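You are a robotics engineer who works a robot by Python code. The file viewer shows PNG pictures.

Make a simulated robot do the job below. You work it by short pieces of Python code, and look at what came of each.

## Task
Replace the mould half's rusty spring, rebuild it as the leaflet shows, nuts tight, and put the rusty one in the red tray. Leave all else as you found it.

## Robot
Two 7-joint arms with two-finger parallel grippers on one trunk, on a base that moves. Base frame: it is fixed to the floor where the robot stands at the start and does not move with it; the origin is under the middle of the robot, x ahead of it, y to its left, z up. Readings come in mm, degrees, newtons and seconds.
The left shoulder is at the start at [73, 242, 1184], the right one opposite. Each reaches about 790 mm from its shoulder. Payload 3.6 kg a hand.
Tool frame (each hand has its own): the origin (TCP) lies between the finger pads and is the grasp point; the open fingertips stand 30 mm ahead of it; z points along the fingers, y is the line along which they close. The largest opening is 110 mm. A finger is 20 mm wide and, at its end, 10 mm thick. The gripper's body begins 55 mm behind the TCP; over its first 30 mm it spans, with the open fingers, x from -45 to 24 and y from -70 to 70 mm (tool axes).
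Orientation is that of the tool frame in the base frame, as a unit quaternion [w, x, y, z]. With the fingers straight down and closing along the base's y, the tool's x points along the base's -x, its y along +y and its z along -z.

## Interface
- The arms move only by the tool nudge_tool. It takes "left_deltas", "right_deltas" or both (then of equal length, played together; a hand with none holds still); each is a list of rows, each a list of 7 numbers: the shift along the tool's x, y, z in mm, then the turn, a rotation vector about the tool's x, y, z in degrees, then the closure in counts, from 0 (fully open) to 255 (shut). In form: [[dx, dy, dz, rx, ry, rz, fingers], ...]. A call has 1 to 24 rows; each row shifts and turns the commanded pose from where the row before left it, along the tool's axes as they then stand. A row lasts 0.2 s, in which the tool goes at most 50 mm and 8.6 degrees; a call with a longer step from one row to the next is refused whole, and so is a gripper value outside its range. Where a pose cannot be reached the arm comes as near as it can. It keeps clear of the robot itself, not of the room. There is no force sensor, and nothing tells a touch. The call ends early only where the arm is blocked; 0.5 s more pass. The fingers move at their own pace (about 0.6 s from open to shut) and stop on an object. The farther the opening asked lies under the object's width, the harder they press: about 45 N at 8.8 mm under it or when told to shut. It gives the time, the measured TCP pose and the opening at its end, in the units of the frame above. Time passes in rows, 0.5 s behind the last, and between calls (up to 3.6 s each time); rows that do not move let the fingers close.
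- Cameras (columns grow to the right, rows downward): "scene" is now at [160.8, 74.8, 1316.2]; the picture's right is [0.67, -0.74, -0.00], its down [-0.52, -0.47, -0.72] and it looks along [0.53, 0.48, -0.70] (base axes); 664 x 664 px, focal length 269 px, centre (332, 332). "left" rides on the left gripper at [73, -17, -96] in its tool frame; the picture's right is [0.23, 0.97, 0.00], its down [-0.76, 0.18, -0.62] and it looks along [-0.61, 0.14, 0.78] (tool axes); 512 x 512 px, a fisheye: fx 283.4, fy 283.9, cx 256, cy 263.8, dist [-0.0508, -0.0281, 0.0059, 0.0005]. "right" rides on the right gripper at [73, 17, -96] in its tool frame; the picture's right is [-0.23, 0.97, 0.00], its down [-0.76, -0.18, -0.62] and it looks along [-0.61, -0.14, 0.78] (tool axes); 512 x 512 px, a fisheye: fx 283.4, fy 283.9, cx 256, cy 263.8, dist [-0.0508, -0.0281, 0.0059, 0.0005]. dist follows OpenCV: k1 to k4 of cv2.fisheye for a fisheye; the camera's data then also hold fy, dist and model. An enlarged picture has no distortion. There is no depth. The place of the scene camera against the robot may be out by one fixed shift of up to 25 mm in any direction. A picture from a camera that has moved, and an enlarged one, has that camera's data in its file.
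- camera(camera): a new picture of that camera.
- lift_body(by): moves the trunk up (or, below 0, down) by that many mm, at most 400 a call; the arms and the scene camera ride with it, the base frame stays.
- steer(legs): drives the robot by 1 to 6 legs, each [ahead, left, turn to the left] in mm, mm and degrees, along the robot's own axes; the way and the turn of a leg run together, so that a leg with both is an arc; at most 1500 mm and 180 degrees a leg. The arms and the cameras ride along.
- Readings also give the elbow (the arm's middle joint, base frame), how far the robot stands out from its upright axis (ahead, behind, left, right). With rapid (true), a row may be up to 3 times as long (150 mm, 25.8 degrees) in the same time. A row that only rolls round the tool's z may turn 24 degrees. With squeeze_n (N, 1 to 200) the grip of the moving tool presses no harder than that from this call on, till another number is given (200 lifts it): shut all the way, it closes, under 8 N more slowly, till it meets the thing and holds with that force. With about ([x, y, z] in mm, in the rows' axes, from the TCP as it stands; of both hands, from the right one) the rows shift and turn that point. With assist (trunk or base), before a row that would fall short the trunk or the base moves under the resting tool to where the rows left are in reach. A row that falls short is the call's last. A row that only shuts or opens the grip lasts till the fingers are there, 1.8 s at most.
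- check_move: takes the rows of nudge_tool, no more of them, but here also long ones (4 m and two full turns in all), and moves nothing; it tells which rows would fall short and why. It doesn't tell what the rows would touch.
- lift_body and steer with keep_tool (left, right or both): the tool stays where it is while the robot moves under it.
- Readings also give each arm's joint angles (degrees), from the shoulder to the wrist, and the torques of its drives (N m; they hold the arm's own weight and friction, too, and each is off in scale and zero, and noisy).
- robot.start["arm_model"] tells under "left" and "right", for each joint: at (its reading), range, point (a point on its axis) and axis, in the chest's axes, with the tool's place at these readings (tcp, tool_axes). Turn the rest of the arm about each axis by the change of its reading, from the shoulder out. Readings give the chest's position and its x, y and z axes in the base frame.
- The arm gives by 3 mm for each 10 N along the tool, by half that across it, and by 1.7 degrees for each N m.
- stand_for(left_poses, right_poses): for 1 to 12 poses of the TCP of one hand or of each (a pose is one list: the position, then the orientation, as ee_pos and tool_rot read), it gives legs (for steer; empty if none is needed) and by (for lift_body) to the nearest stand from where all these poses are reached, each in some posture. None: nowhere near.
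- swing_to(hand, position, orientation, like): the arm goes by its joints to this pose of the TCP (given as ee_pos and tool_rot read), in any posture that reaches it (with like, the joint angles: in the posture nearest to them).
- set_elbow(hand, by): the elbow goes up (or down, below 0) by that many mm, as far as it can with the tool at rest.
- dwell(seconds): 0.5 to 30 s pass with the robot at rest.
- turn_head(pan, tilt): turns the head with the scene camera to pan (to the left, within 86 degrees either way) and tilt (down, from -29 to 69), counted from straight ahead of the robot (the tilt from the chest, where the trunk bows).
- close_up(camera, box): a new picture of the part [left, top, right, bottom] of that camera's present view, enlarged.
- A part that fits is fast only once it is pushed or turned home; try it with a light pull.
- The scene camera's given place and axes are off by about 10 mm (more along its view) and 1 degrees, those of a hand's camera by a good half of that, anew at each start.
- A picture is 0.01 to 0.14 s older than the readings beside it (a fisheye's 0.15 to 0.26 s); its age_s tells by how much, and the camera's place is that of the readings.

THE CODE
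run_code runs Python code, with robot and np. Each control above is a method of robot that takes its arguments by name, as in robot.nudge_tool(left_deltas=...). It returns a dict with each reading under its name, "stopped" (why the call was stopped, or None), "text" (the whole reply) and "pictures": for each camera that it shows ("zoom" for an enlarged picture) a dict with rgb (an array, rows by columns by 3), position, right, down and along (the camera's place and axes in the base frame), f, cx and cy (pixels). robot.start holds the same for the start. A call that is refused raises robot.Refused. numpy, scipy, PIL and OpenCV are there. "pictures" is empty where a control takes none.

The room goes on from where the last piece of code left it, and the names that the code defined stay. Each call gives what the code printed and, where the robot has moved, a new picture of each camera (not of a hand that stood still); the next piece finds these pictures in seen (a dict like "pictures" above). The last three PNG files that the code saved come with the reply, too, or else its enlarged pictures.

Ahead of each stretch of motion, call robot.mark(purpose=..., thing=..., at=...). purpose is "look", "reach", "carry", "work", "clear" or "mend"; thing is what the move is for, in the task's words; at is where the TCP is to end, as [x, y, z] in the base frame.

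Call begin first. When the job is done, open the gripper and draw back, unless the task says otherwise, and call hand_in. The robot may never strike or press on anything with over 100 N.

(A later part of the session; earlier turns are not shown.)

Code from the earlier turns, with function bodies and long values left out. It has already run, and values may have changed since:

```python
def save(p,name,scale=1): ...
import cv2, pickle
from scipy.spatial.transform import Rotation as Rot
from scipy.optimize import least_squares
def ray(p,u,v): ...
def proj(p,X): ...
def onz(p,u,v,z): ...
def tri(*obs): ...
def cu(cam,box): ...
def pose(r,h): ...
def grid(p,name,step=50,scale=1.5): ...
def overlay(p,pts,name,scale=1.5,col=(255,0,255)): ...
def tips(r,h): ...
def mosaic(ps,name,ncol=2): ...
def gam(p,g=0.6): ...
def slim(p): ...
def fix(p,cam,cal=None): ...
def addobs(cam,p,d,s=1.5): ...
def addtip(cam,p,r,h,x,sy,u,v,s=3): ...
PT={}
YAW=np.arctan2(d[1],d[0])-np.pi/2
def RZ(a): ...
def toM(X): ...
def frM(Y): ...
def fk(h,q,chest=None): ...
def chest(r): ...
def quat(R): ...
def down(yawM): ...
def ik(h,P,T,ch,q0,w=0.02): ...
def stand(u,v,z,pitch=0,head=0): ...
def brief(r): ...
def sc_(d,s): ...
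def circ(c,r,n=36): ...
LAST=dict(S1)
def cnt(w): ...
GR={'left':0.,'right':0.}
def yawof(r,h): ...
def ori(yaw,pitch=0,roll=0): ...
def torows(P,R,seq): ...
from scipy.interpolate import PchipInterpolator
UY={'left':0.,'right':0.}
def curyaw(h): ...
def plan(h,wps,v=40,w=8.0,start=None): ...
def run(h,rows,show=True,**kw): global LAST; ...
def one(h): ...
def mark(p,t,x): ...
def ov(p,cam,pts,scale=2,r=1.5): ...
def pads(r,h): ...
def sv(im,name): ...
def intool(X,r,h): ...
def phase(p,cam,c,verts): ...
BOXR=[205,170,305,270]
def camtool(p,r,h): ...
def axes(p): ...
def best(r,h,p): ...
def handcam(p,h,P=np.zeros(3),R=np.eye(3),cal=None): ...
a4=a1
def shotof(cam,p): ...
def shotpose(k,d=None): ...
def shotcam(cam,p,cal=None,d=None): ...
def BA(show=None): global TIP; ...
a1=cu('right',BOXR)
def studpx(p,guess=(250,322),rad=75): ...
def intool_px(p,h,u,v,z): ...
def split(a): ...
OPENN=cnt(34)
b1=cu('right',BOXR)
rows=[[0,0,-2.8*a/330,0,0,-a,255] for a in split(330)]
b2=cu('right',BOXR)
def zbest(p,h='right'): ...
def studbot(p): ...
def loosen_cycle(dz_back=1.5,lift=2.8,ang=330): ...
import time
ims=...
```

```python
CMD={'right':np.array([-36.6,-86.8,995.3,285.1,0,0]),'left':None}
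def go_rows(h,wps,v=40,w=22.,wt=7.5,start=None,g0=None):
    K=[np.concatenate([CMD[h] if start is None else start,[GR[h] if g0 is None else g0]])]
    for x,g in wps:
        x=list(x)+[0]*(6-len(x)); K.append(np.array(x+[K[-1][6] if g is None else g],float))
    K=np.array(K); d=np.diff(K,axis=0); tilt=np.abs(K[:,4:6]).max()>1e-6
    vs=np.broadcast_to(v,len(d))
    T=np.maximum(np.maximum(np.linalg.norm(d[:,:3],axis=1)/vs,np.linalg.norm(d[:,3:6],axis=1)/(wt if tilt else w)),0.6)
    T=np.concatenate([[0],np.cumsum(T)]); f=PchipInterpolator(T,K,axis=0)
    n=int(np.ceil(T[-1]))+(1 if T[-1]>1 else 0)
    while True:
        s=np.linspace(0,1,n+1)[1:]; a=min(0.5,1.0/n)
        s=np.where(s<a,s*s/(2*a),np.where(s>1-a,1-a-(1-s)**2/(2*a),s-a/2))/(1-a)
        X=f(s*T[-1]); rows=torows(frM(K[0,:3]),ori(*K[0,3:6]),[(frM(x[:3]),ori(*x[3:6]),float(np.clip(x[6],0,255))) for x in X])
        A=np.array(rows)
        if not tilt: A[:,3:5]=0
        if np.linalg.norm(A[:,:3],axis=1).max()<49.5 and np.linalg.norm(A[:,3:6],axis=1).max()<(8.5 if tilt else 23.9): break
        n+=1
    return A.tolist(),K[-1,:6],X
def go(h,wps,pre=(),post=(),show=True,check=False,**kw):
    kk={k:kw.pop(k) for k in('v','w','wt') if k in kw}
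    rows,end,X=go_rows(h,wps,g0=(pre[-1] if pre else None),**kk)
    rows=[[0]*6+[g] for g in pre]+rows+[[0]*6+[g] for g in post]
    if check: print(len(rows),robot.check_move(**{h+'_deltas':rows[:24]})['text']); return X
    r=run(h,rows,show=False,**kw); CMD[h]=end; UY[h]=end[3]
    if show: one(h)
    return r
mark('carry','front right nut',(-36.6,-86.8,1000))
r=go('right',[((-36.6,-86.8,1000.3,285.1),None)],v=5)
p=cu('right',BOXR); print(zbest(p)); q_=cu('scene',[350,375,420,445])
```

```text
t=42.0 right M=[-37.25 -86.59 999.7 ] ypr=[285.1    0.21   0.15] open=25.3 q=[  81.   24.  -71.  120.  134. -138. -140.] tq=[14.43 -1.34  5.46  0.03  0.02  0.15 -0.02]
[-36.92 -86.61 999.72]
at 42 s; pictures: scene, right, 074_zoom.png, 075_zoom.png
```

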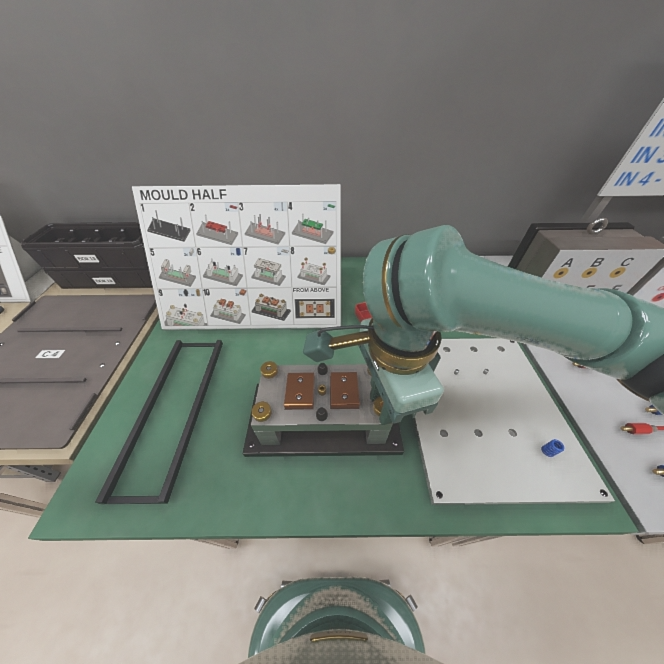

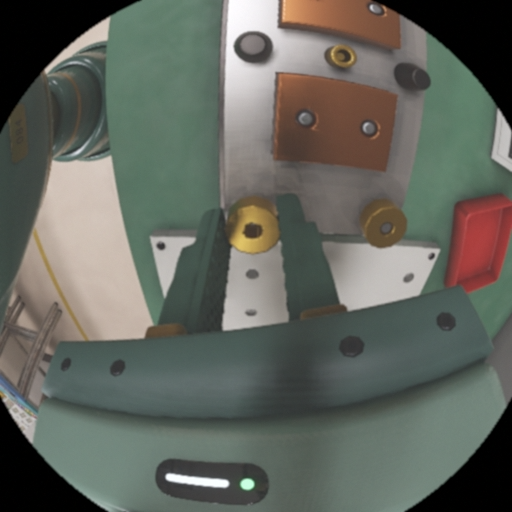

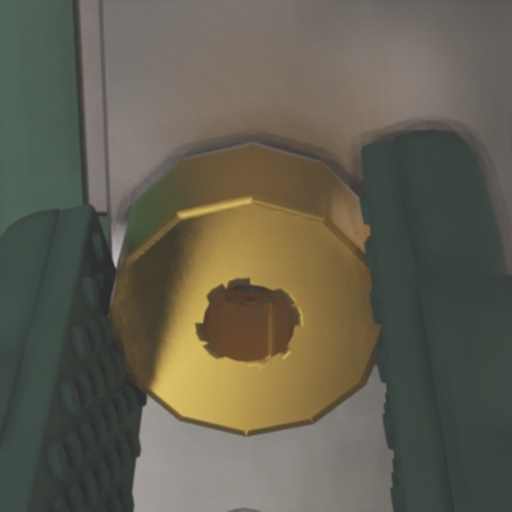

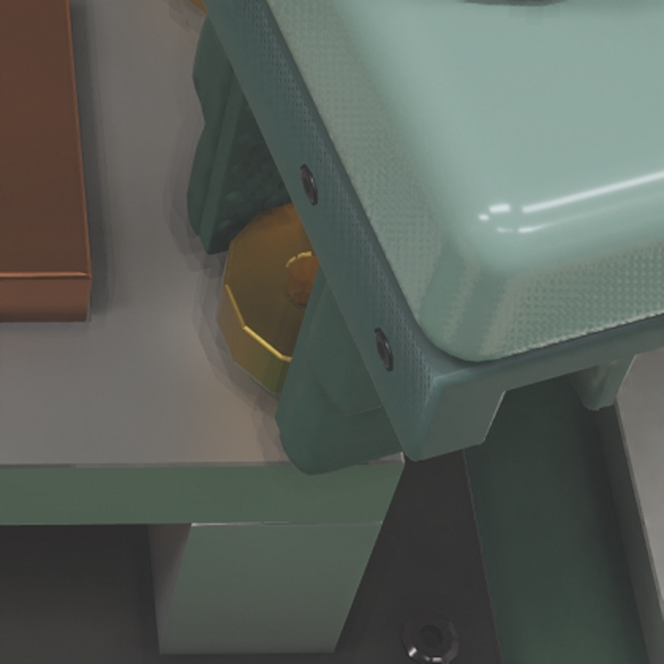

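```python
PARK={'FR':(-90,-215),'BR':(40,-215),'FL':(-90,-270),'BL':(25,-270)}
pu,pv=PARK['FR']
mark('carry','front right nut',(pu,pv,909))
r=go('right',[((-36.6,-86.8,1013,280),None),((-60,-150,1010,150),None),((pu,pv,950,0),None),((pu,pv,913,-45),None)],v=[10,40,40,20])
p=cu('right',BOXR); print(zbest(p)); q_=cu('scene',[405,430,485,510]); q2=cu('scene',[355,385,405,435])
```

```text
Traceback (most recent call last):
  File "code31", line 5, in <module>
    r=go('right',[((-36.6,-86.8,1013,280),None),((-60,-150,1010,150),None),((pu,pv,950,0),None),((pu,pv,913,-45),None)],v=[10,40,40,20])
  File "code30", line 26, in go
    r=run(h,rows,show=False,**kw); CMD[h]=end; UY[h]=end[3]
  File "code18", line 42, in run
    r=robot.nudge_tool(**{h+'_deltas':part},**kw); LAST.update(r); GR[h]=part[-1][6]
Refused: row 4 steps farther than a row can; nothing moved
at 42 s; pictures: scene
```

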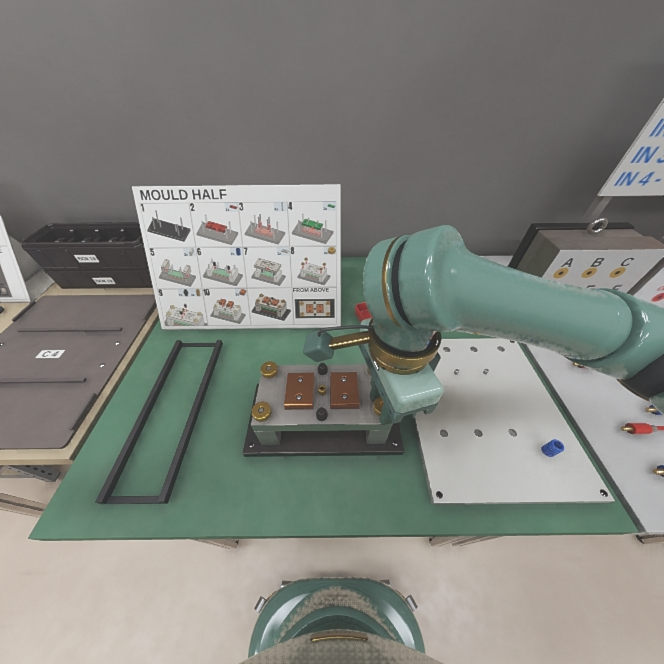

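```python
mark('carry','front right nut',(pu,pv,909))
r=go('right',[((-36.6,-86.8,1013,285),None),((-60,-150,1010,150),None),((pu,pv,950,0),None),((pu,pv,914,-45),None)],v=[8,40,40,15],rapid=True)
p=cu('right',BOXR); print(zbest(p)); q_=cu('scene',[405,430,485,510]); q2=cu('scene',[355,385,405,435])
```

```text
t=47.3 right M=[ -90.79 -214.58  914.4 ] ypr=[-44.93   0.39   0.15] open=25.3 q=[ 111.   48. -124.  139.  100.  -80.  158.] tq=[11.71 -2.01  4.41  0.5  -0.07  0.03  0.02]
[ -90.52 -214.63  913.93]
at 47 s; pictures: scene, right, 080_zoom.png, 081_zoom.png, 082_zoom.png
```

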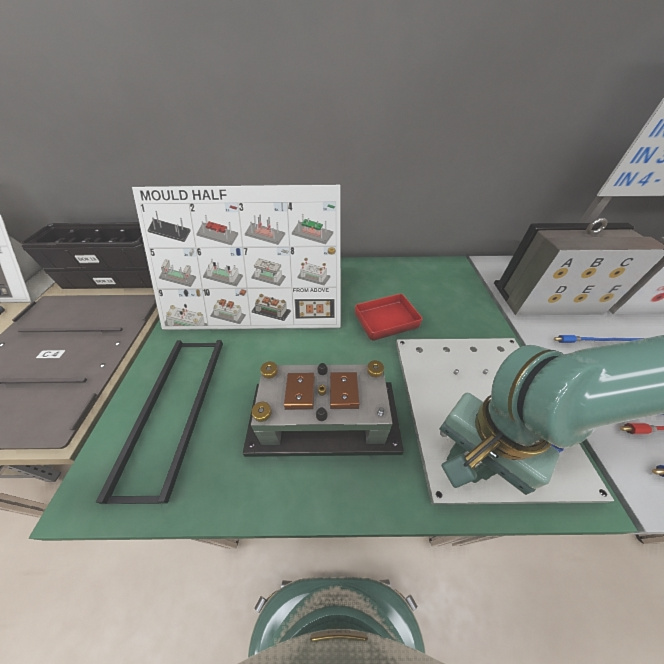

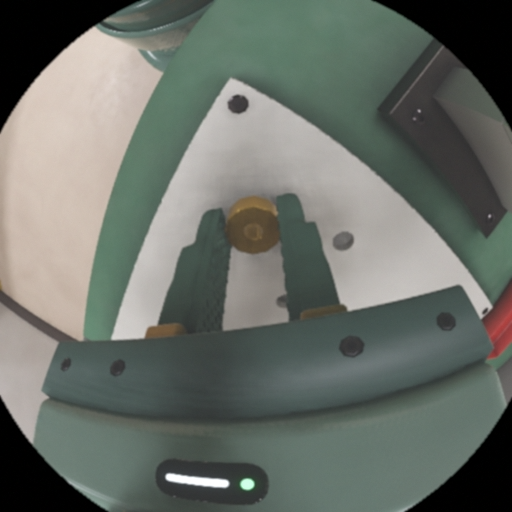

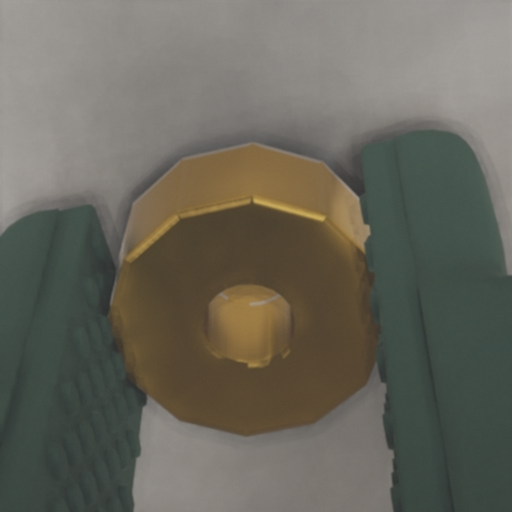

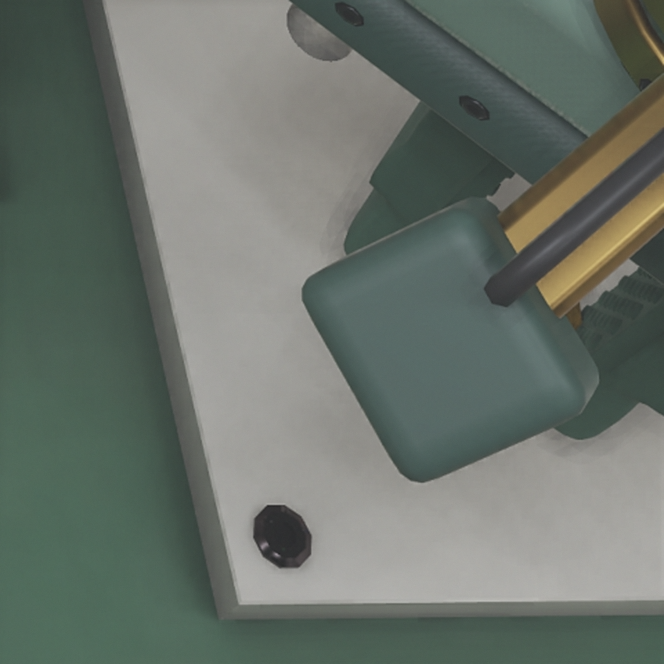

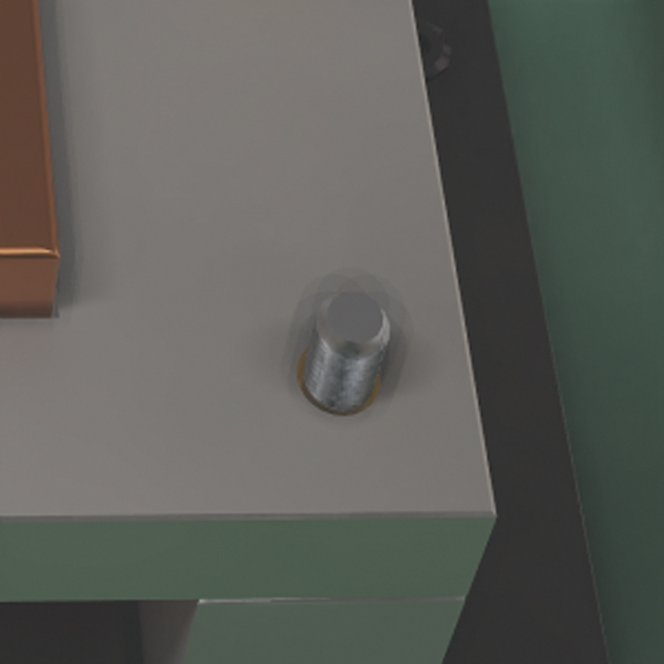

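```python
r=go('right',[((pu,pv,907.3,-45),None)],v=5)
pa=cu('right',BOXR); print(zbest(pa))
mark('clear','front right nut',(pu,pv,950))
r=run('right',[[0,0,0,0,0,0,cnt(36)]])
pb=cu('right',BOXR); print(zbest(pb))
NUT={n:toM(PT['n'+n])[:2] for n in('FL','BL','FR','BR')}
u,v=NUT['BR']
mark('reach','back right nut',(u,v,986.5))
r=go('right',[((pu,pv,935,-45),None),((-20,-150,1012,-45),None),((u,v,1018,-45),None),((u,v,1005,-45),None)],v=[25,45,40,15])
pc=cu('right',BOXR); print(zbest(pc),studpx(pc,(250,220)),proj(handcam(pc,'right'),[0,0,1005-967.75]))
mosaic([pa,pb,pc],'a.png',3)
```

```text
t=48.2 right M=[ -89.87 -213.73  907.1 ] ypr=[-44.82   0.39   0.15] open=25.3 q=[ 110.   48. -124.  138.   99.  -80.  158.] tq=[11.48 -1.94  4.05  0.88 -0.04  0.06  0.04]
[ -90.21 -214.13  907.28]
t=48.7 right M=[ -89.55 -213.73  906.6 ] ypr=[-44.82   0.39   0.15] open=36.2 q=[ 110.   48. -124.  138.   99.  -80.  158.] tq=[11.08 -1.64  4.27  0.06 -0.06  0.13 -0.02]
[ -89.88 -214.09  906.83]
t=51.1 right M=[  33.15  -85.7  1004.8 ] ypr=[-44.82  -0.09   0.14] open=36.2 q=[ 118.   21. -112.  105.  130.  -85.  147.] tq=[15.2  -0.49  5.55 -2.19 -0.12  0.18  0.04]
[  33.79  -86.15 1005.23] (array([248.89, 231.85]), array([  58,   49, 2216], dtype=int32)) [[250.05 226.  ]]
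at 51 s; pictures: scene, right, a.png
```

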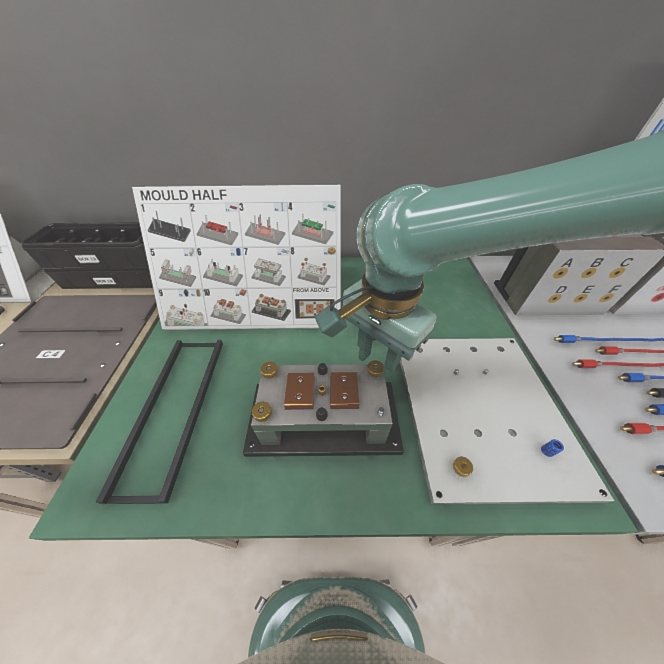

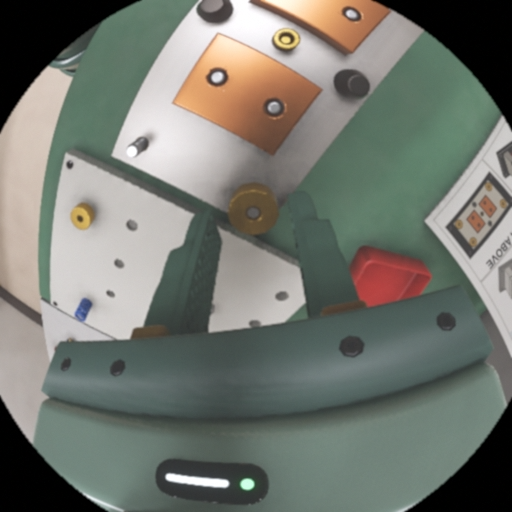

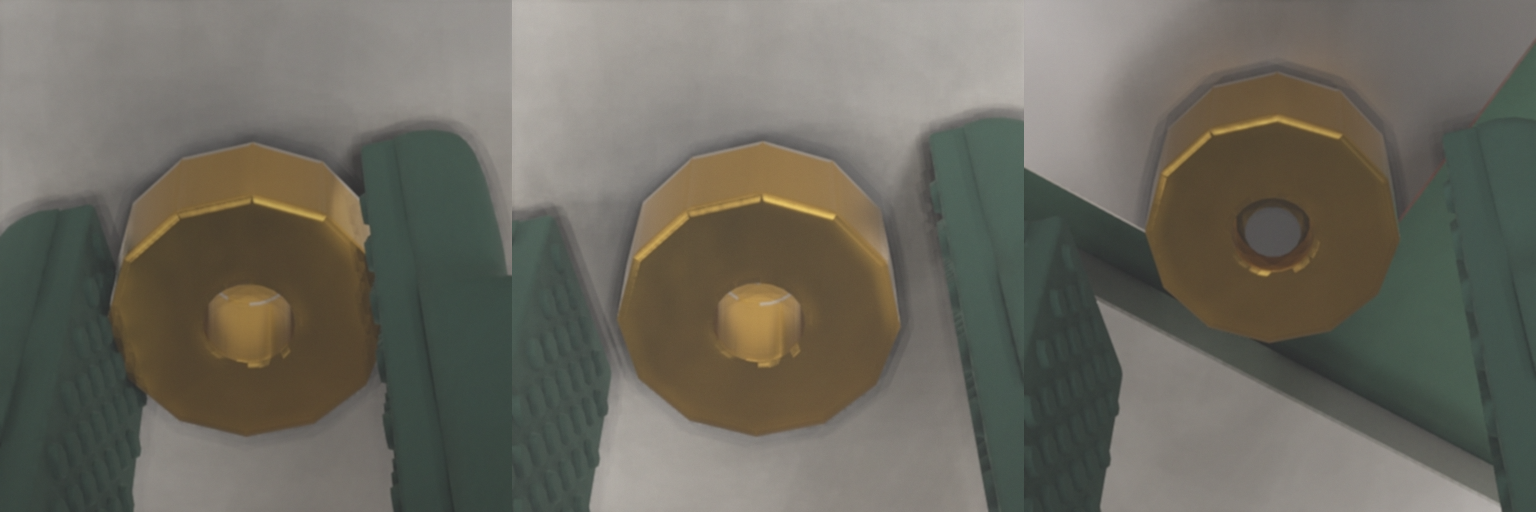

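```python
def tool2M(h,d):
    return RZ(-np.degrees(YAW))@ori(*CMD[h][3:6])@np.array(d,float)
def centre_from_stud(p,zt):
    s=studpx(p,tuple(proj(handcam(p,'right'),[0,0,zt])[0]),45)
    d=intool_px(p,'right',*s[0],zt); return CMD['right'][:2]+tool2M('right',[d[0],d[1],0])[:2],d
AX={'FR':np.array([-36.6,-86.8])}
Y0,Y1=-75,315
def stroke(sign,dz,g,ang=Y1-Y0,pre=(),post=(),soft=False,**kw):
    """sign +1: anticlockwise from above; dz: rise"""
    A=([8,14]+split(ang-22)) if soft else split(ang)
    rows=[[0]*6+[x] for x in pre]+[[0,0,-dz*a/ang,0,0,-sign*a,g] for a in A]+[[0]*6+[x] for x in post]
    r=run('right',rows,show=False,**kw); CMD['right']=CMD['right']+[0,0,dz,sign*ang,0,0]; UY['right']=CMD['right'][3]
    return r
def unscrew(name,nmax=5):
    ims=[]
    for k in range(nmax):
        if k>0:
            r=stroke(-1,-1.3,OPENN,pre=[OPENN],post=[255])
            if r['stopped']: return ims,False
        p1=cu('right',BOXR); z1=zbest(p1)
        r=stroke(1,2.7,255,soft=(k==0)); p2=cu('right',BOXR); z2=zbest(p2)
        a,b=studbot(p1),studbot(p2); ims+=[p1,p2]
        print(k,'t',LAST['t'],z1,z2,'stud',a,b,'open',LAST['right_opening'],'yaw',curyaw('right'),'elbow',toM(LAST['right_elbow']),np.round(LAST['right_joint angles']))
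        if r['stopped']: return ims,False
        if a is None or b is None or a-b>10.5: return ims,True
    return ims,False
AX['BR'],d=centre_from_stud(pc,1005.1-967.75); print(AX['BR'],d)
u,v=AX['BR']
rows,_,_=go_rows('right',[((u,v,986.6,Y0),None)],v=8,w=8)
print(robot.check_move(right_deltas=rows+[[0,0,0,0,0,-a,255] for a in split(390)])['text'])
r=go('right',[((u,v,986.6,Y0),None)],v=8,w=7,post=[255])
mark('work','back right nut',(u,v,993))
ims,free=unscrew('BR',4); print(free); mosaic(ims,'a.png',4)
```

```text
[ 35.79 -87.73] [-0.7  -0.29 37.35]
every row is in reach
t=53.2 right M=[ 35.7  -87.51 987.7 ] ypr=[-74.9    0.2   -0.11] open=25.0 q=[ 123.   18. -120.  105.  130.  -77.  172.] tq=[14.37 -0.87  5.32 -2.52  0.3   0.05 -0.04]
0 t 57.5 [ 35.42 -87.92 986.64] [ 35.77 -87.16 988.6 ] stud 340.5778526144217 331.3879590430444 open 25.0 yaw [315.29   0.11  -0.03] elbow [ -59.03 -333.85 1062.9 ] [  72.   18.  -59.  104.  136. -156. -173.]
1 t 66.1 [ 35.46 -87.38 987.38] [ 35.67 -86.95 989.29] stud 336.6624846849956 325.47271822512363 open 24.9 yaw [315.18   0.     0.  ] elbow [ -60.93 -334.79 1064.6 ] [  72.   18.  -59.  104.  137. -157. -172.]
True
at 66 s; pictures: scene, right
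```

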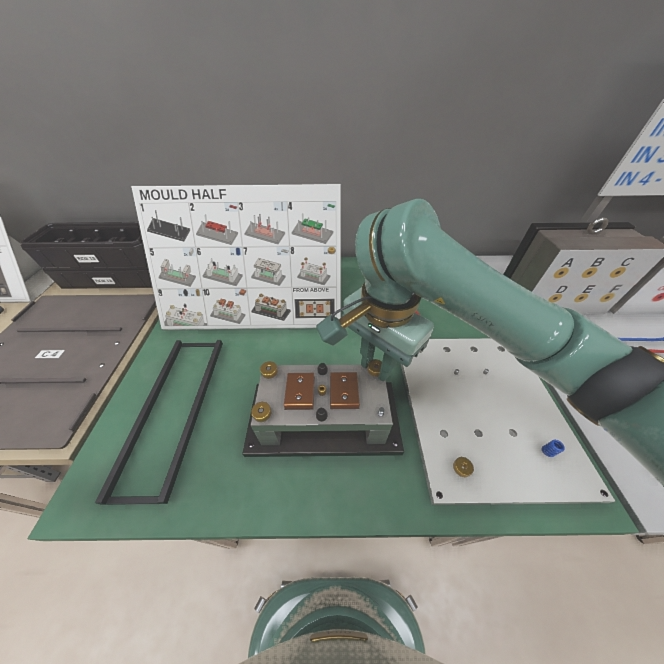

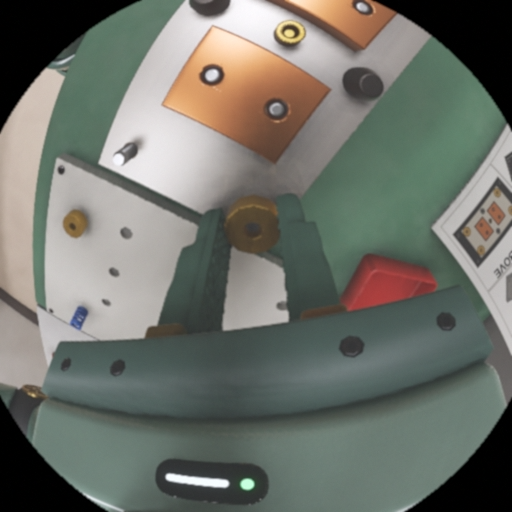

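```python
mosaic([gam(p) for p in ims],'b.png',2)
```

```text
at 66 s; pictures: b.png
```

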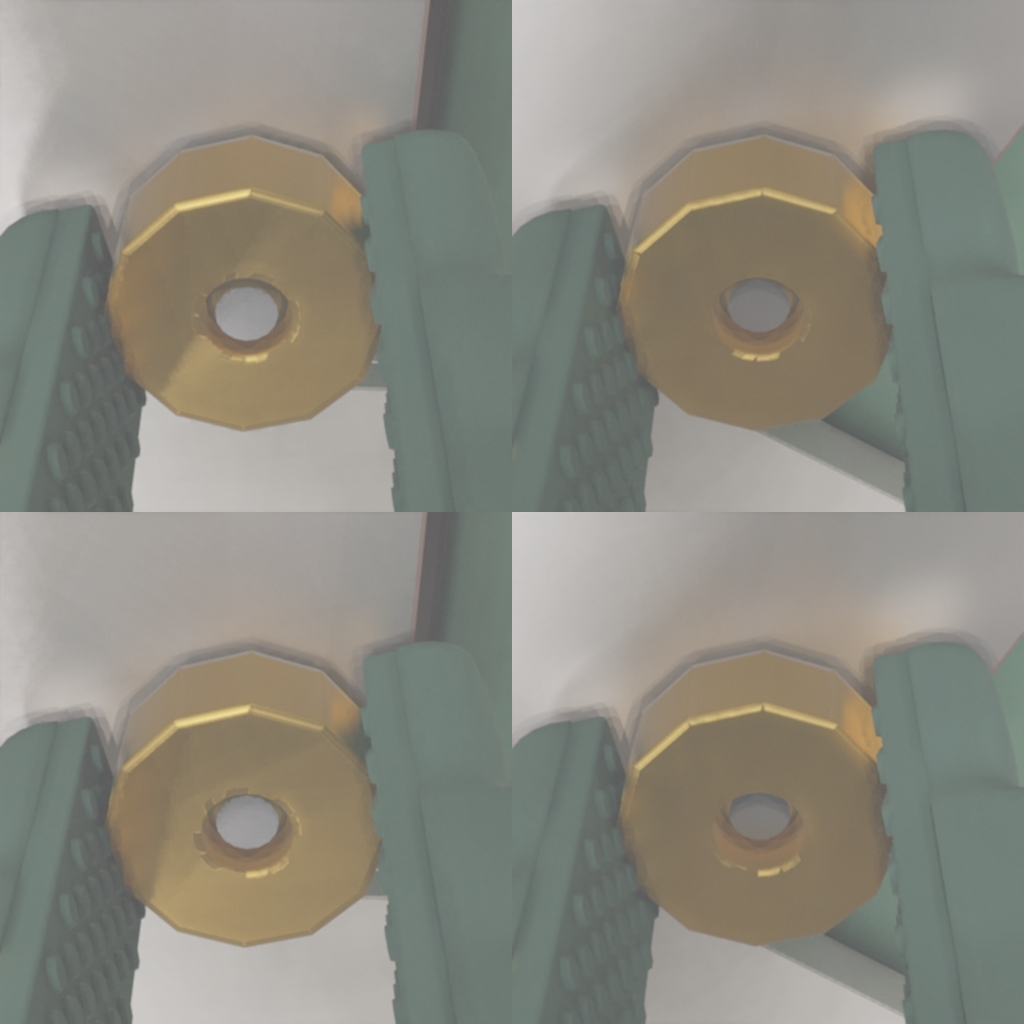

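```python
def more(n):
    ims=[]
    for k in range(n):
        r=stroke(-1,-1.2,OPENN,pre=[OPENN],post=[255])
        if r['stopped']: break
        p1=cu('right',BOXR); z1=zbest(p1)
        r=stroke(1,2.7,255); p2=cu('right',BOXR); z2=zbest(p2)
        ims+=[gam(p1),gam(p2)]
        print(k,'t',LAST['t'],z1,z2,'cmd',CMD['right'][2],'stud',studbot(p1),studbot(p2),'open',LAST['right_opening'],'yaw',curyaw('right'))
        if r['stopped']: break
    return ims
ims=more(2); mosaic(ims,'a.png',2)
```

```text
0 t 74.5 [ 35.52 -87.91 989.99] [ 35.23 -87.04 991.83] cmd 992.2000000000002 stud 326.53959222411146 307.7467561521253 open 24.9 yaw [315.18   0.16   0.2 ]
1 t 83.4 [ 35.27 -87.11 991.97] [ 35.3  -86.66 995.92] cmd 993.7000000000002 stud 315.8657318795029 290.2456975139828 open 24.9 yaw [315.18   0.03   0.11]
at 83 s; pictures: scene, right, a.png
```

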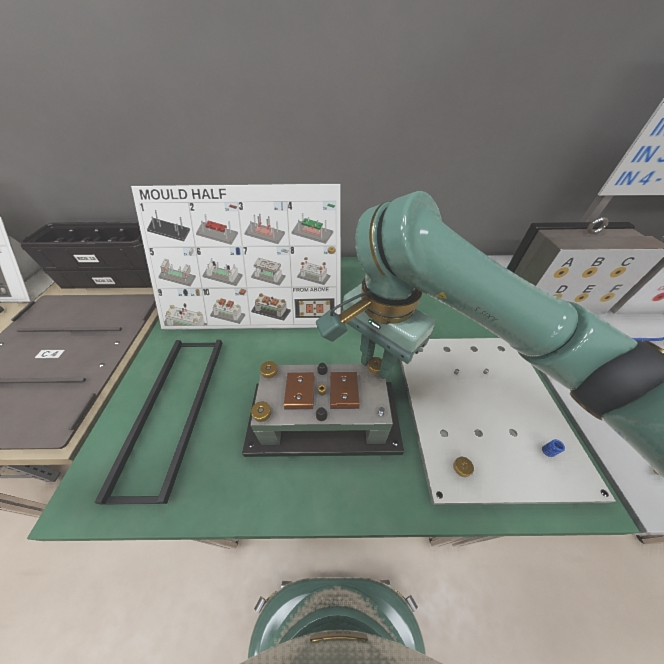

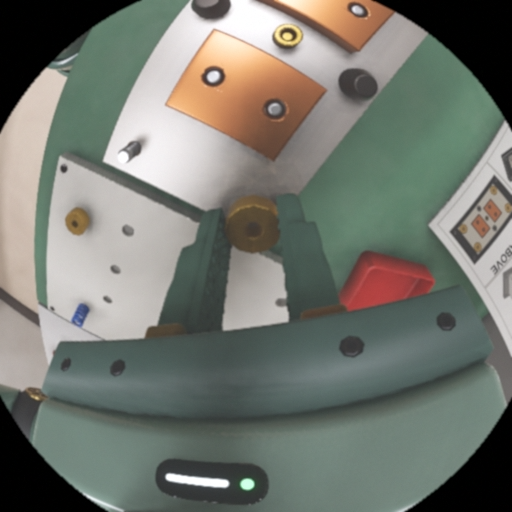

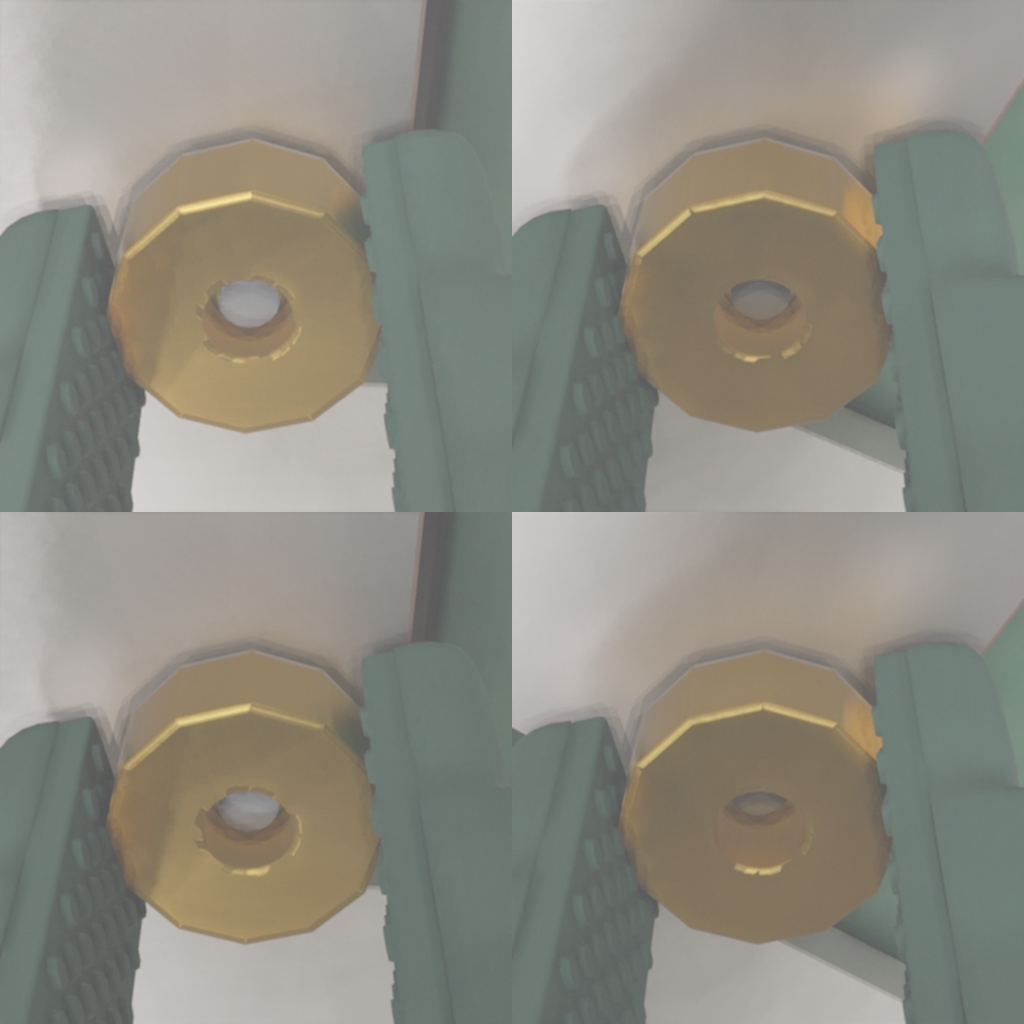

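```python
def park(name,label,zp=907.3,via=None):
    u,v=CMD['right'][:2]; pu,pv=PARK[name]
    mark('carry',label,(pu,pv,zp))
    if via is None:
        w=[((u,v,1013,Y1),None),(((u+pu)/2,-150,1010,180),None),((pu,pv,950,0),None),((pu,pv,917,-45),None),((pu,pv,zp,-45),None)]; vs=[8,40,40,15,6]
    else:
        w=[((u,v,1013,Y1),None),((via[0],v-70,1028,240),None),((via[1],-150,1018,100),None),((pu,pv,950,-15),None),((pu,pv,917,-45),None),((pu,pv,zp,-45),None)]; vs=[8,40,40,40,15,6]
    r=go('right',w,v=vs,w=23,rapid=True)
    pa=cu('right',BOXR); print('down',zbest(pa),LAST['right_opening'])
    return pa
def release(label):
    c=CMD['right']; mark('clear',label,(c[0],c[1],935))
    run('right',[[0,0,0,0,0,0,cnt(36)]],show=False); return cu('right',BOXR)
pa=park('BR','back right nut')
if LAST['right_opening']>20 and not LAST['stopped']:
    pb=release('back right nut')
    pu,pv=PARK['BR']; u,v=NUT['FL']
    mark('reach','front left nut',(u,v,986.5))
    r=go('right',[((pu,pv,935,-45),None),((20,-140,1018,-48),None),((-25,30,1030,-58),None),((u,v,1018,-65),None),((u,v,1005,-68),None)],v=[25,45,45,35,15])
    pc=cu('right',BOXR); print(zbest(pc),centre_from_stud(pc,1005-967.75))
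    mosaic([pa,pb,pc],'a.png',3)
```

```text
t=89.8 right M=[  40.2  -214.03  907.8 ] ypr=[-44.93   0.28   0.17] open=24.9 q=[ 108.   41. -119.  110.  112.  -78.  134.] tq=[15.67 -1.38  5.6  -0.82 -0.12  0.18  0.01]
down [  39.86 -214.57  907.76] 24.9
t=93.3 right M=[ -36.     85.91 1008.  ] ypr=[-68.08   0.26   0.01] open=36.3 q=[ 130.  -13. -118.   91.  145.  -69.  173.] tq=[13.11  3.84  3.97 -4.33 -0.02  0.   -0.02]
[ -36.71   85.66 1007.41] (array([-35.85,  85.39]), array([ 0.47,  0.69, 37.25]))
at 93 s; pictures: scene, right, a.png
```

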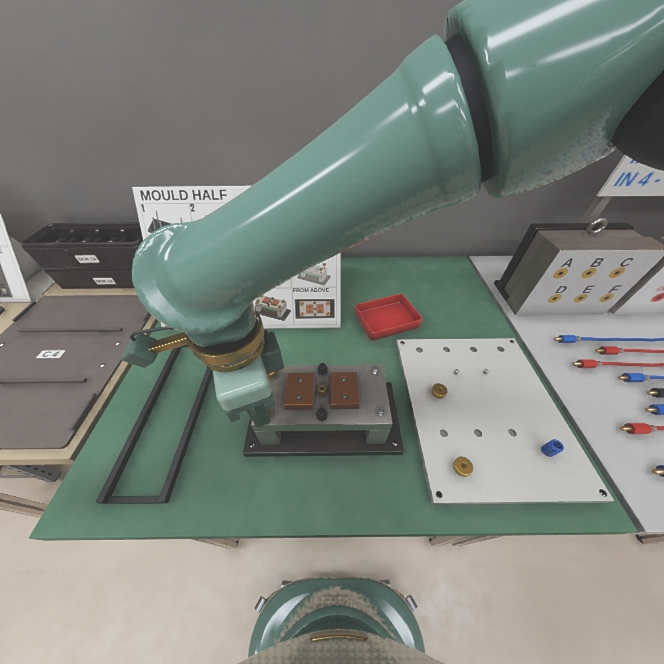

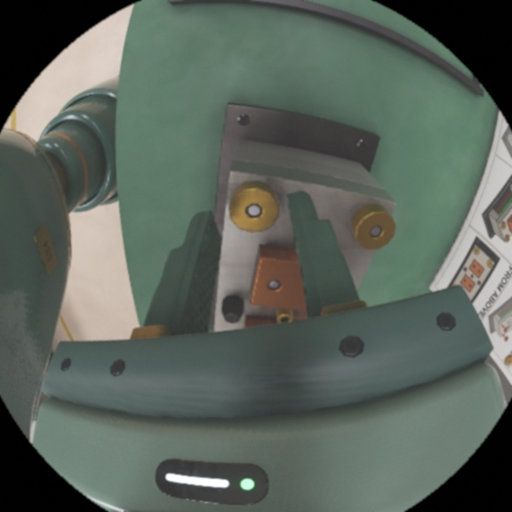

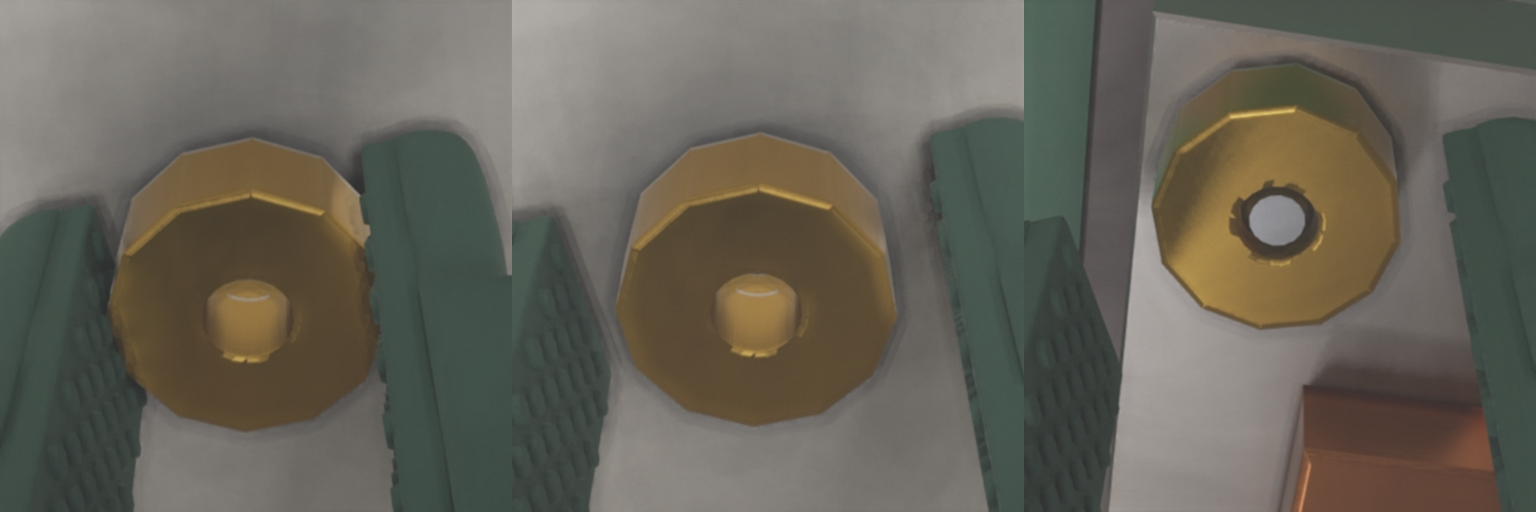

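```python
def zoomat(cam,X,half=30,p=None):
    """enlarged picture around world point X"""
    full=robot.camera(camera=cam)['pictures'][cam] if p is None else p
    uv=proj(fix(full,'scene2' if cam=='scene' else cam),X)[0]
    W=full['rgb'].shape[0]; c=np.clip(uv,half,W-half)
    return cu(cam,[c[0]-half,c[1]-half,c[0]+half,c[1]+half])
def locate(h,obs,P0,R0):
    """obs: list of (pic,u,v,worldpoint); solves tool position (and small turn)"""
    def f(x):
        R=Rot.from_rotvec(x[3:],degrees=True).as_matrix()@R0
        r=[(proj(handcam(p,h,P0+x[:3],R),X)[0]-(u,v))/(p['f']/900) for p,u,v,X in obs]
        return np.concatenate(r+[x[:3]/1.0,x[3:]/0.1])
    s=least_squares(f,np.zeros(6)); return toM(P0+s.x[:3]),s.x,s.fun[:-6]
full=seen['right']; P0,R0=best(LAST,'right',pc)
obs=[]
for n in('nFL','nBL'):
    z=zoomat('right',PT[n],45,full); g=proj(handcam(z,'right',P0,R0),PT[n])[0]; s=studpx(z,tuple(g),45); obs.append((z,*s[0],PT[n])); print(g,s)
print(locate('right',obs,P0,R0))
print([l for l in r['text'].split('\n') if 'allow' in l])
for y0 in(-75,-45):
    rows,_,_=go_rows('right',[((*NUT['FL'],984,y0),None)],v=8,w=8)
    print(y0,robot.check_move(right_deltas=rows+[[0,0,0,0,0,-a,255] for a in split(390)])['text'])
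```

```text
[252.12 271.27] (array([255.48, 266.68]), array([  76,   59, 3261], dtype=int32))
[219.95 273.76] (array([220.19, 269.82]), array([  49,   42, 1587], dtype=int32))
(array([ -36.98,   85.5 , 1008.12]), array([-0.2 , -0.24,  0.71,  0.  , -0.01, -0.  ]), array([-0.24, -0.03,  0.2 ,  0.13]))
["right joints allow a turn about the tool's z of: [10.0, -360.0]"]
-75 every row is in reach
-45 right hand would fall short: row 21 (row 21: joint 6, 7 at its end (1 is at the shoulder); short by 2.0 mm and 9.0 degrees; another posture of the arm reaches the last pose; with assist the robot looks for a place from which the rows are in reach)
at 93 s; pictures: scene, 118_zoom.png, 119_zoom.png
```

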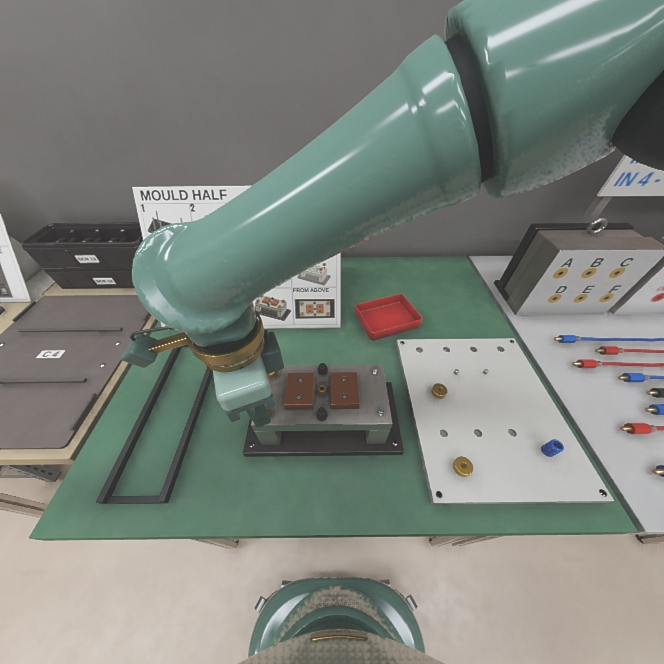

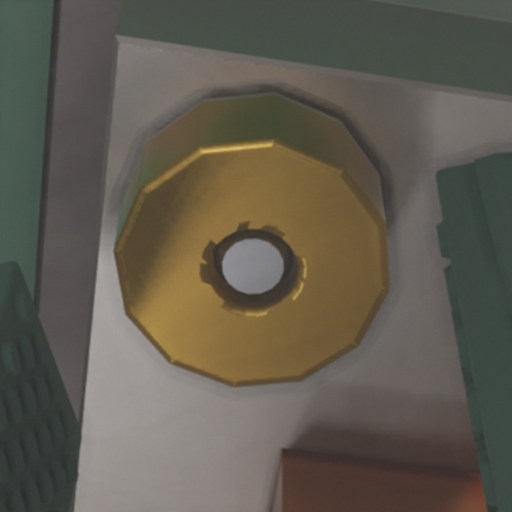

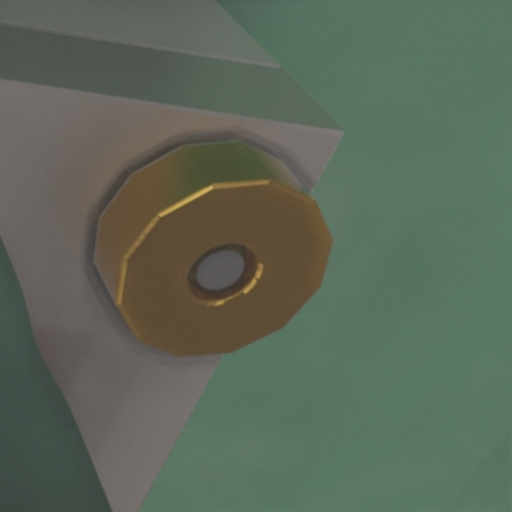

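```python
CMD['right'][:3]=[-36.98,85.5,1008.1]
def unscrew4(name,label):
    u,v=NUT[name]; AX[name]=np.array([u,v])
    mark('reach',label,(u,v,986.6))
    r=go('right',[((u,v,986.6,Y0),None)],v=8,w=7,post=[255])
    if r['stopped'] or not 24<LAST['right_opening']<27: return []
    mark('work',label,(u,v,994))
    p1=cu('right',BOXR); z1=zbest(p1)
    r=stroke(1,2.7,255,soft=True); p2=cu('right',BOXR)
    print('first',z1,zbest(p2),studbot(p1),studbot(p2),LAST['right_opening'],curyaw('right'))
    if r['stopped']: return [gam(p1),gam(p2)]
    m=more(3); return [gam(p1),gam(p2)]+m[-2:]
ims=unscrew4('FL','front left nut'); mosaic(ims,'a.png',2)
```

```text
t=94.9 right M=[-35.75  85.09 985.7 ] ypr=[-75.25  -0.01  -0.26] open=25.2 q=[ 134.  -17. -124.   91.  150.  -61.  173.] tq=[14.49  5.34  2.91 -5.2  -0.47  0.23  0.07]
first [-36.1   84.91 985.28] [-36.29  84.59 987.  ] 358.98098982175605 350.0171184254029 25.1 [314.96  -0.03  -0.11]
0 t 107.7 [-36.4   84.6  987.53] [-36.53  85.7  989.02] cmd 990.8000000000001 stud 348.6853444014339 334.897300275127 open 25.1 yaw [315.07  -0.05  -0.22]
1 t 116.3 [-36.81  85.09 988.75] [-36.43  85.15 990.55] cmd 992.3000000000001 stud 343.2188449777576 327.751501199263 open 25.1 yaw [315.18   0.09  -0.14]
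2 t 124.9 [-35.78  84.03 990.5 ] [-36.24  84.19 993.19] cmd 993.8000000000001 stud 329.4322241863279 295.7575885169314 open 25.1 yaw [315.07   0.28   0.17]
at 125 s; pictures: scene, right, a.png
```

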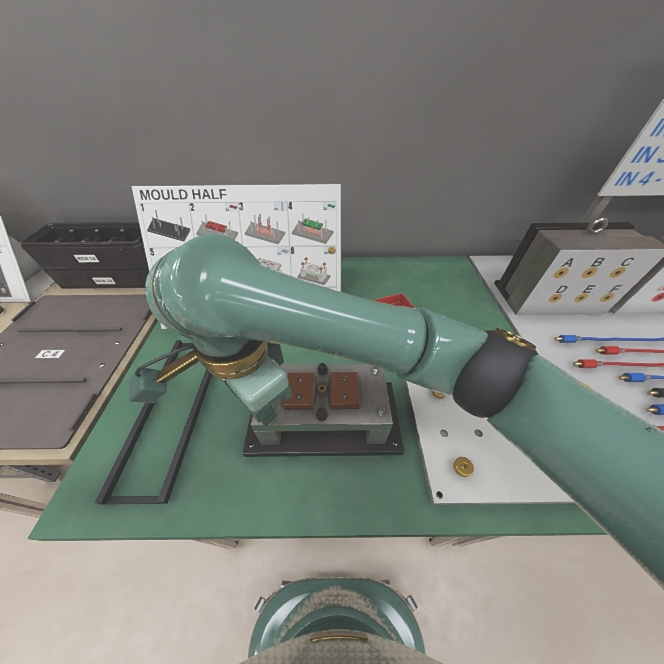

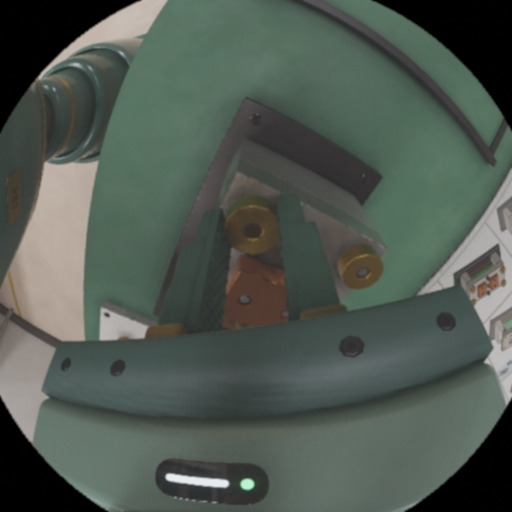

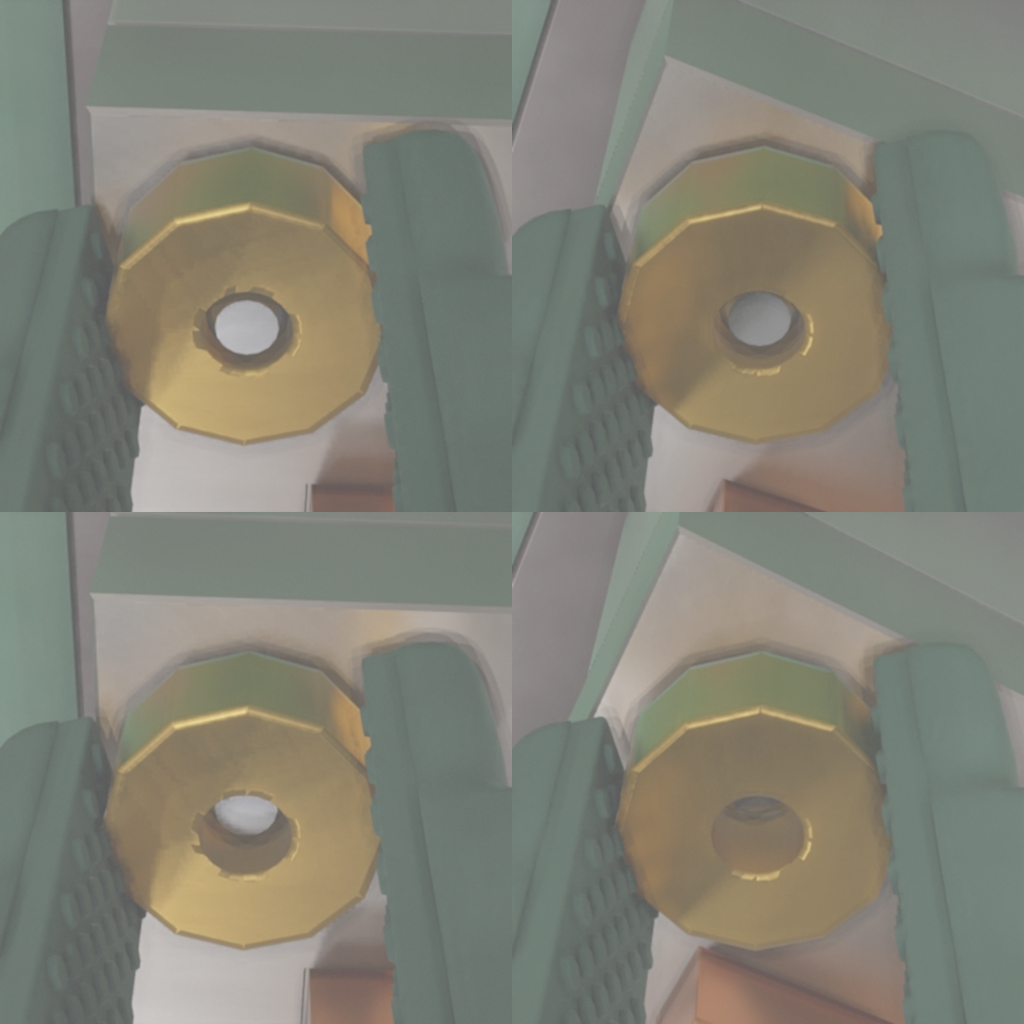

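```python
CMD['right'][2]-=0.6
pa=park('FL','front left nut',zp=907.2,via=(-45,-65))
if LAST['right_opening']>20 and not LAST['stopped']:
    pb=release('front left nut')
    pu,pv=PARK['FL']; u,v=NUT['BL']
    mark('reach','back left nut',(u,v,986.5))
    r=go('right',[((pu,pv,935,-45),None),((-45,-150,1018,-48),None),((20,30,1030,-58),None),((u,v,1018,-65),None),((u,v,1005,-68),None)],v=[25,45,45,35,15])
    pc=cu('right',BOXR); print(zbest(pc),centre_from_stud(pc,1005-967.75))
    print([l for l in r['text'].split('\n') if 'allow' in l])
    mosaic([pa,pb,pc],'a.png',3)
```

```text
t=131.1 right M=[ -89.38 -268.47  907.2 ] ypr=[-44.93  -0.09   0.14] open=25.1 q=[ 112.   62. -127.  140.   99.  -82.  147.] tq=[ 9.95 -2.39  4.4   0.4  -0.09  0.15 -0.02]
down [ -89.69 -268.9   906.24] 25.1
t=135.1 right M=[  35.43   83.92 1004.9 ] ypr=[-68.08   0.01  -0.26] open=36.1 q=[ 117.  -10. -112.   75.  141.  -85.  170.] tq=[15.42  2.42  4.96 -3.1  -0.15  0.2  -0.03]
[  35.56   84.24 1004.58] (array([35.03, 83.91]), array([-0.46, -0.82, 37.25]))
["right joints allow a turn about the tool's z of: [20.0, -360.0]"]
at 135 s; pictures: scene, right, a.png
```

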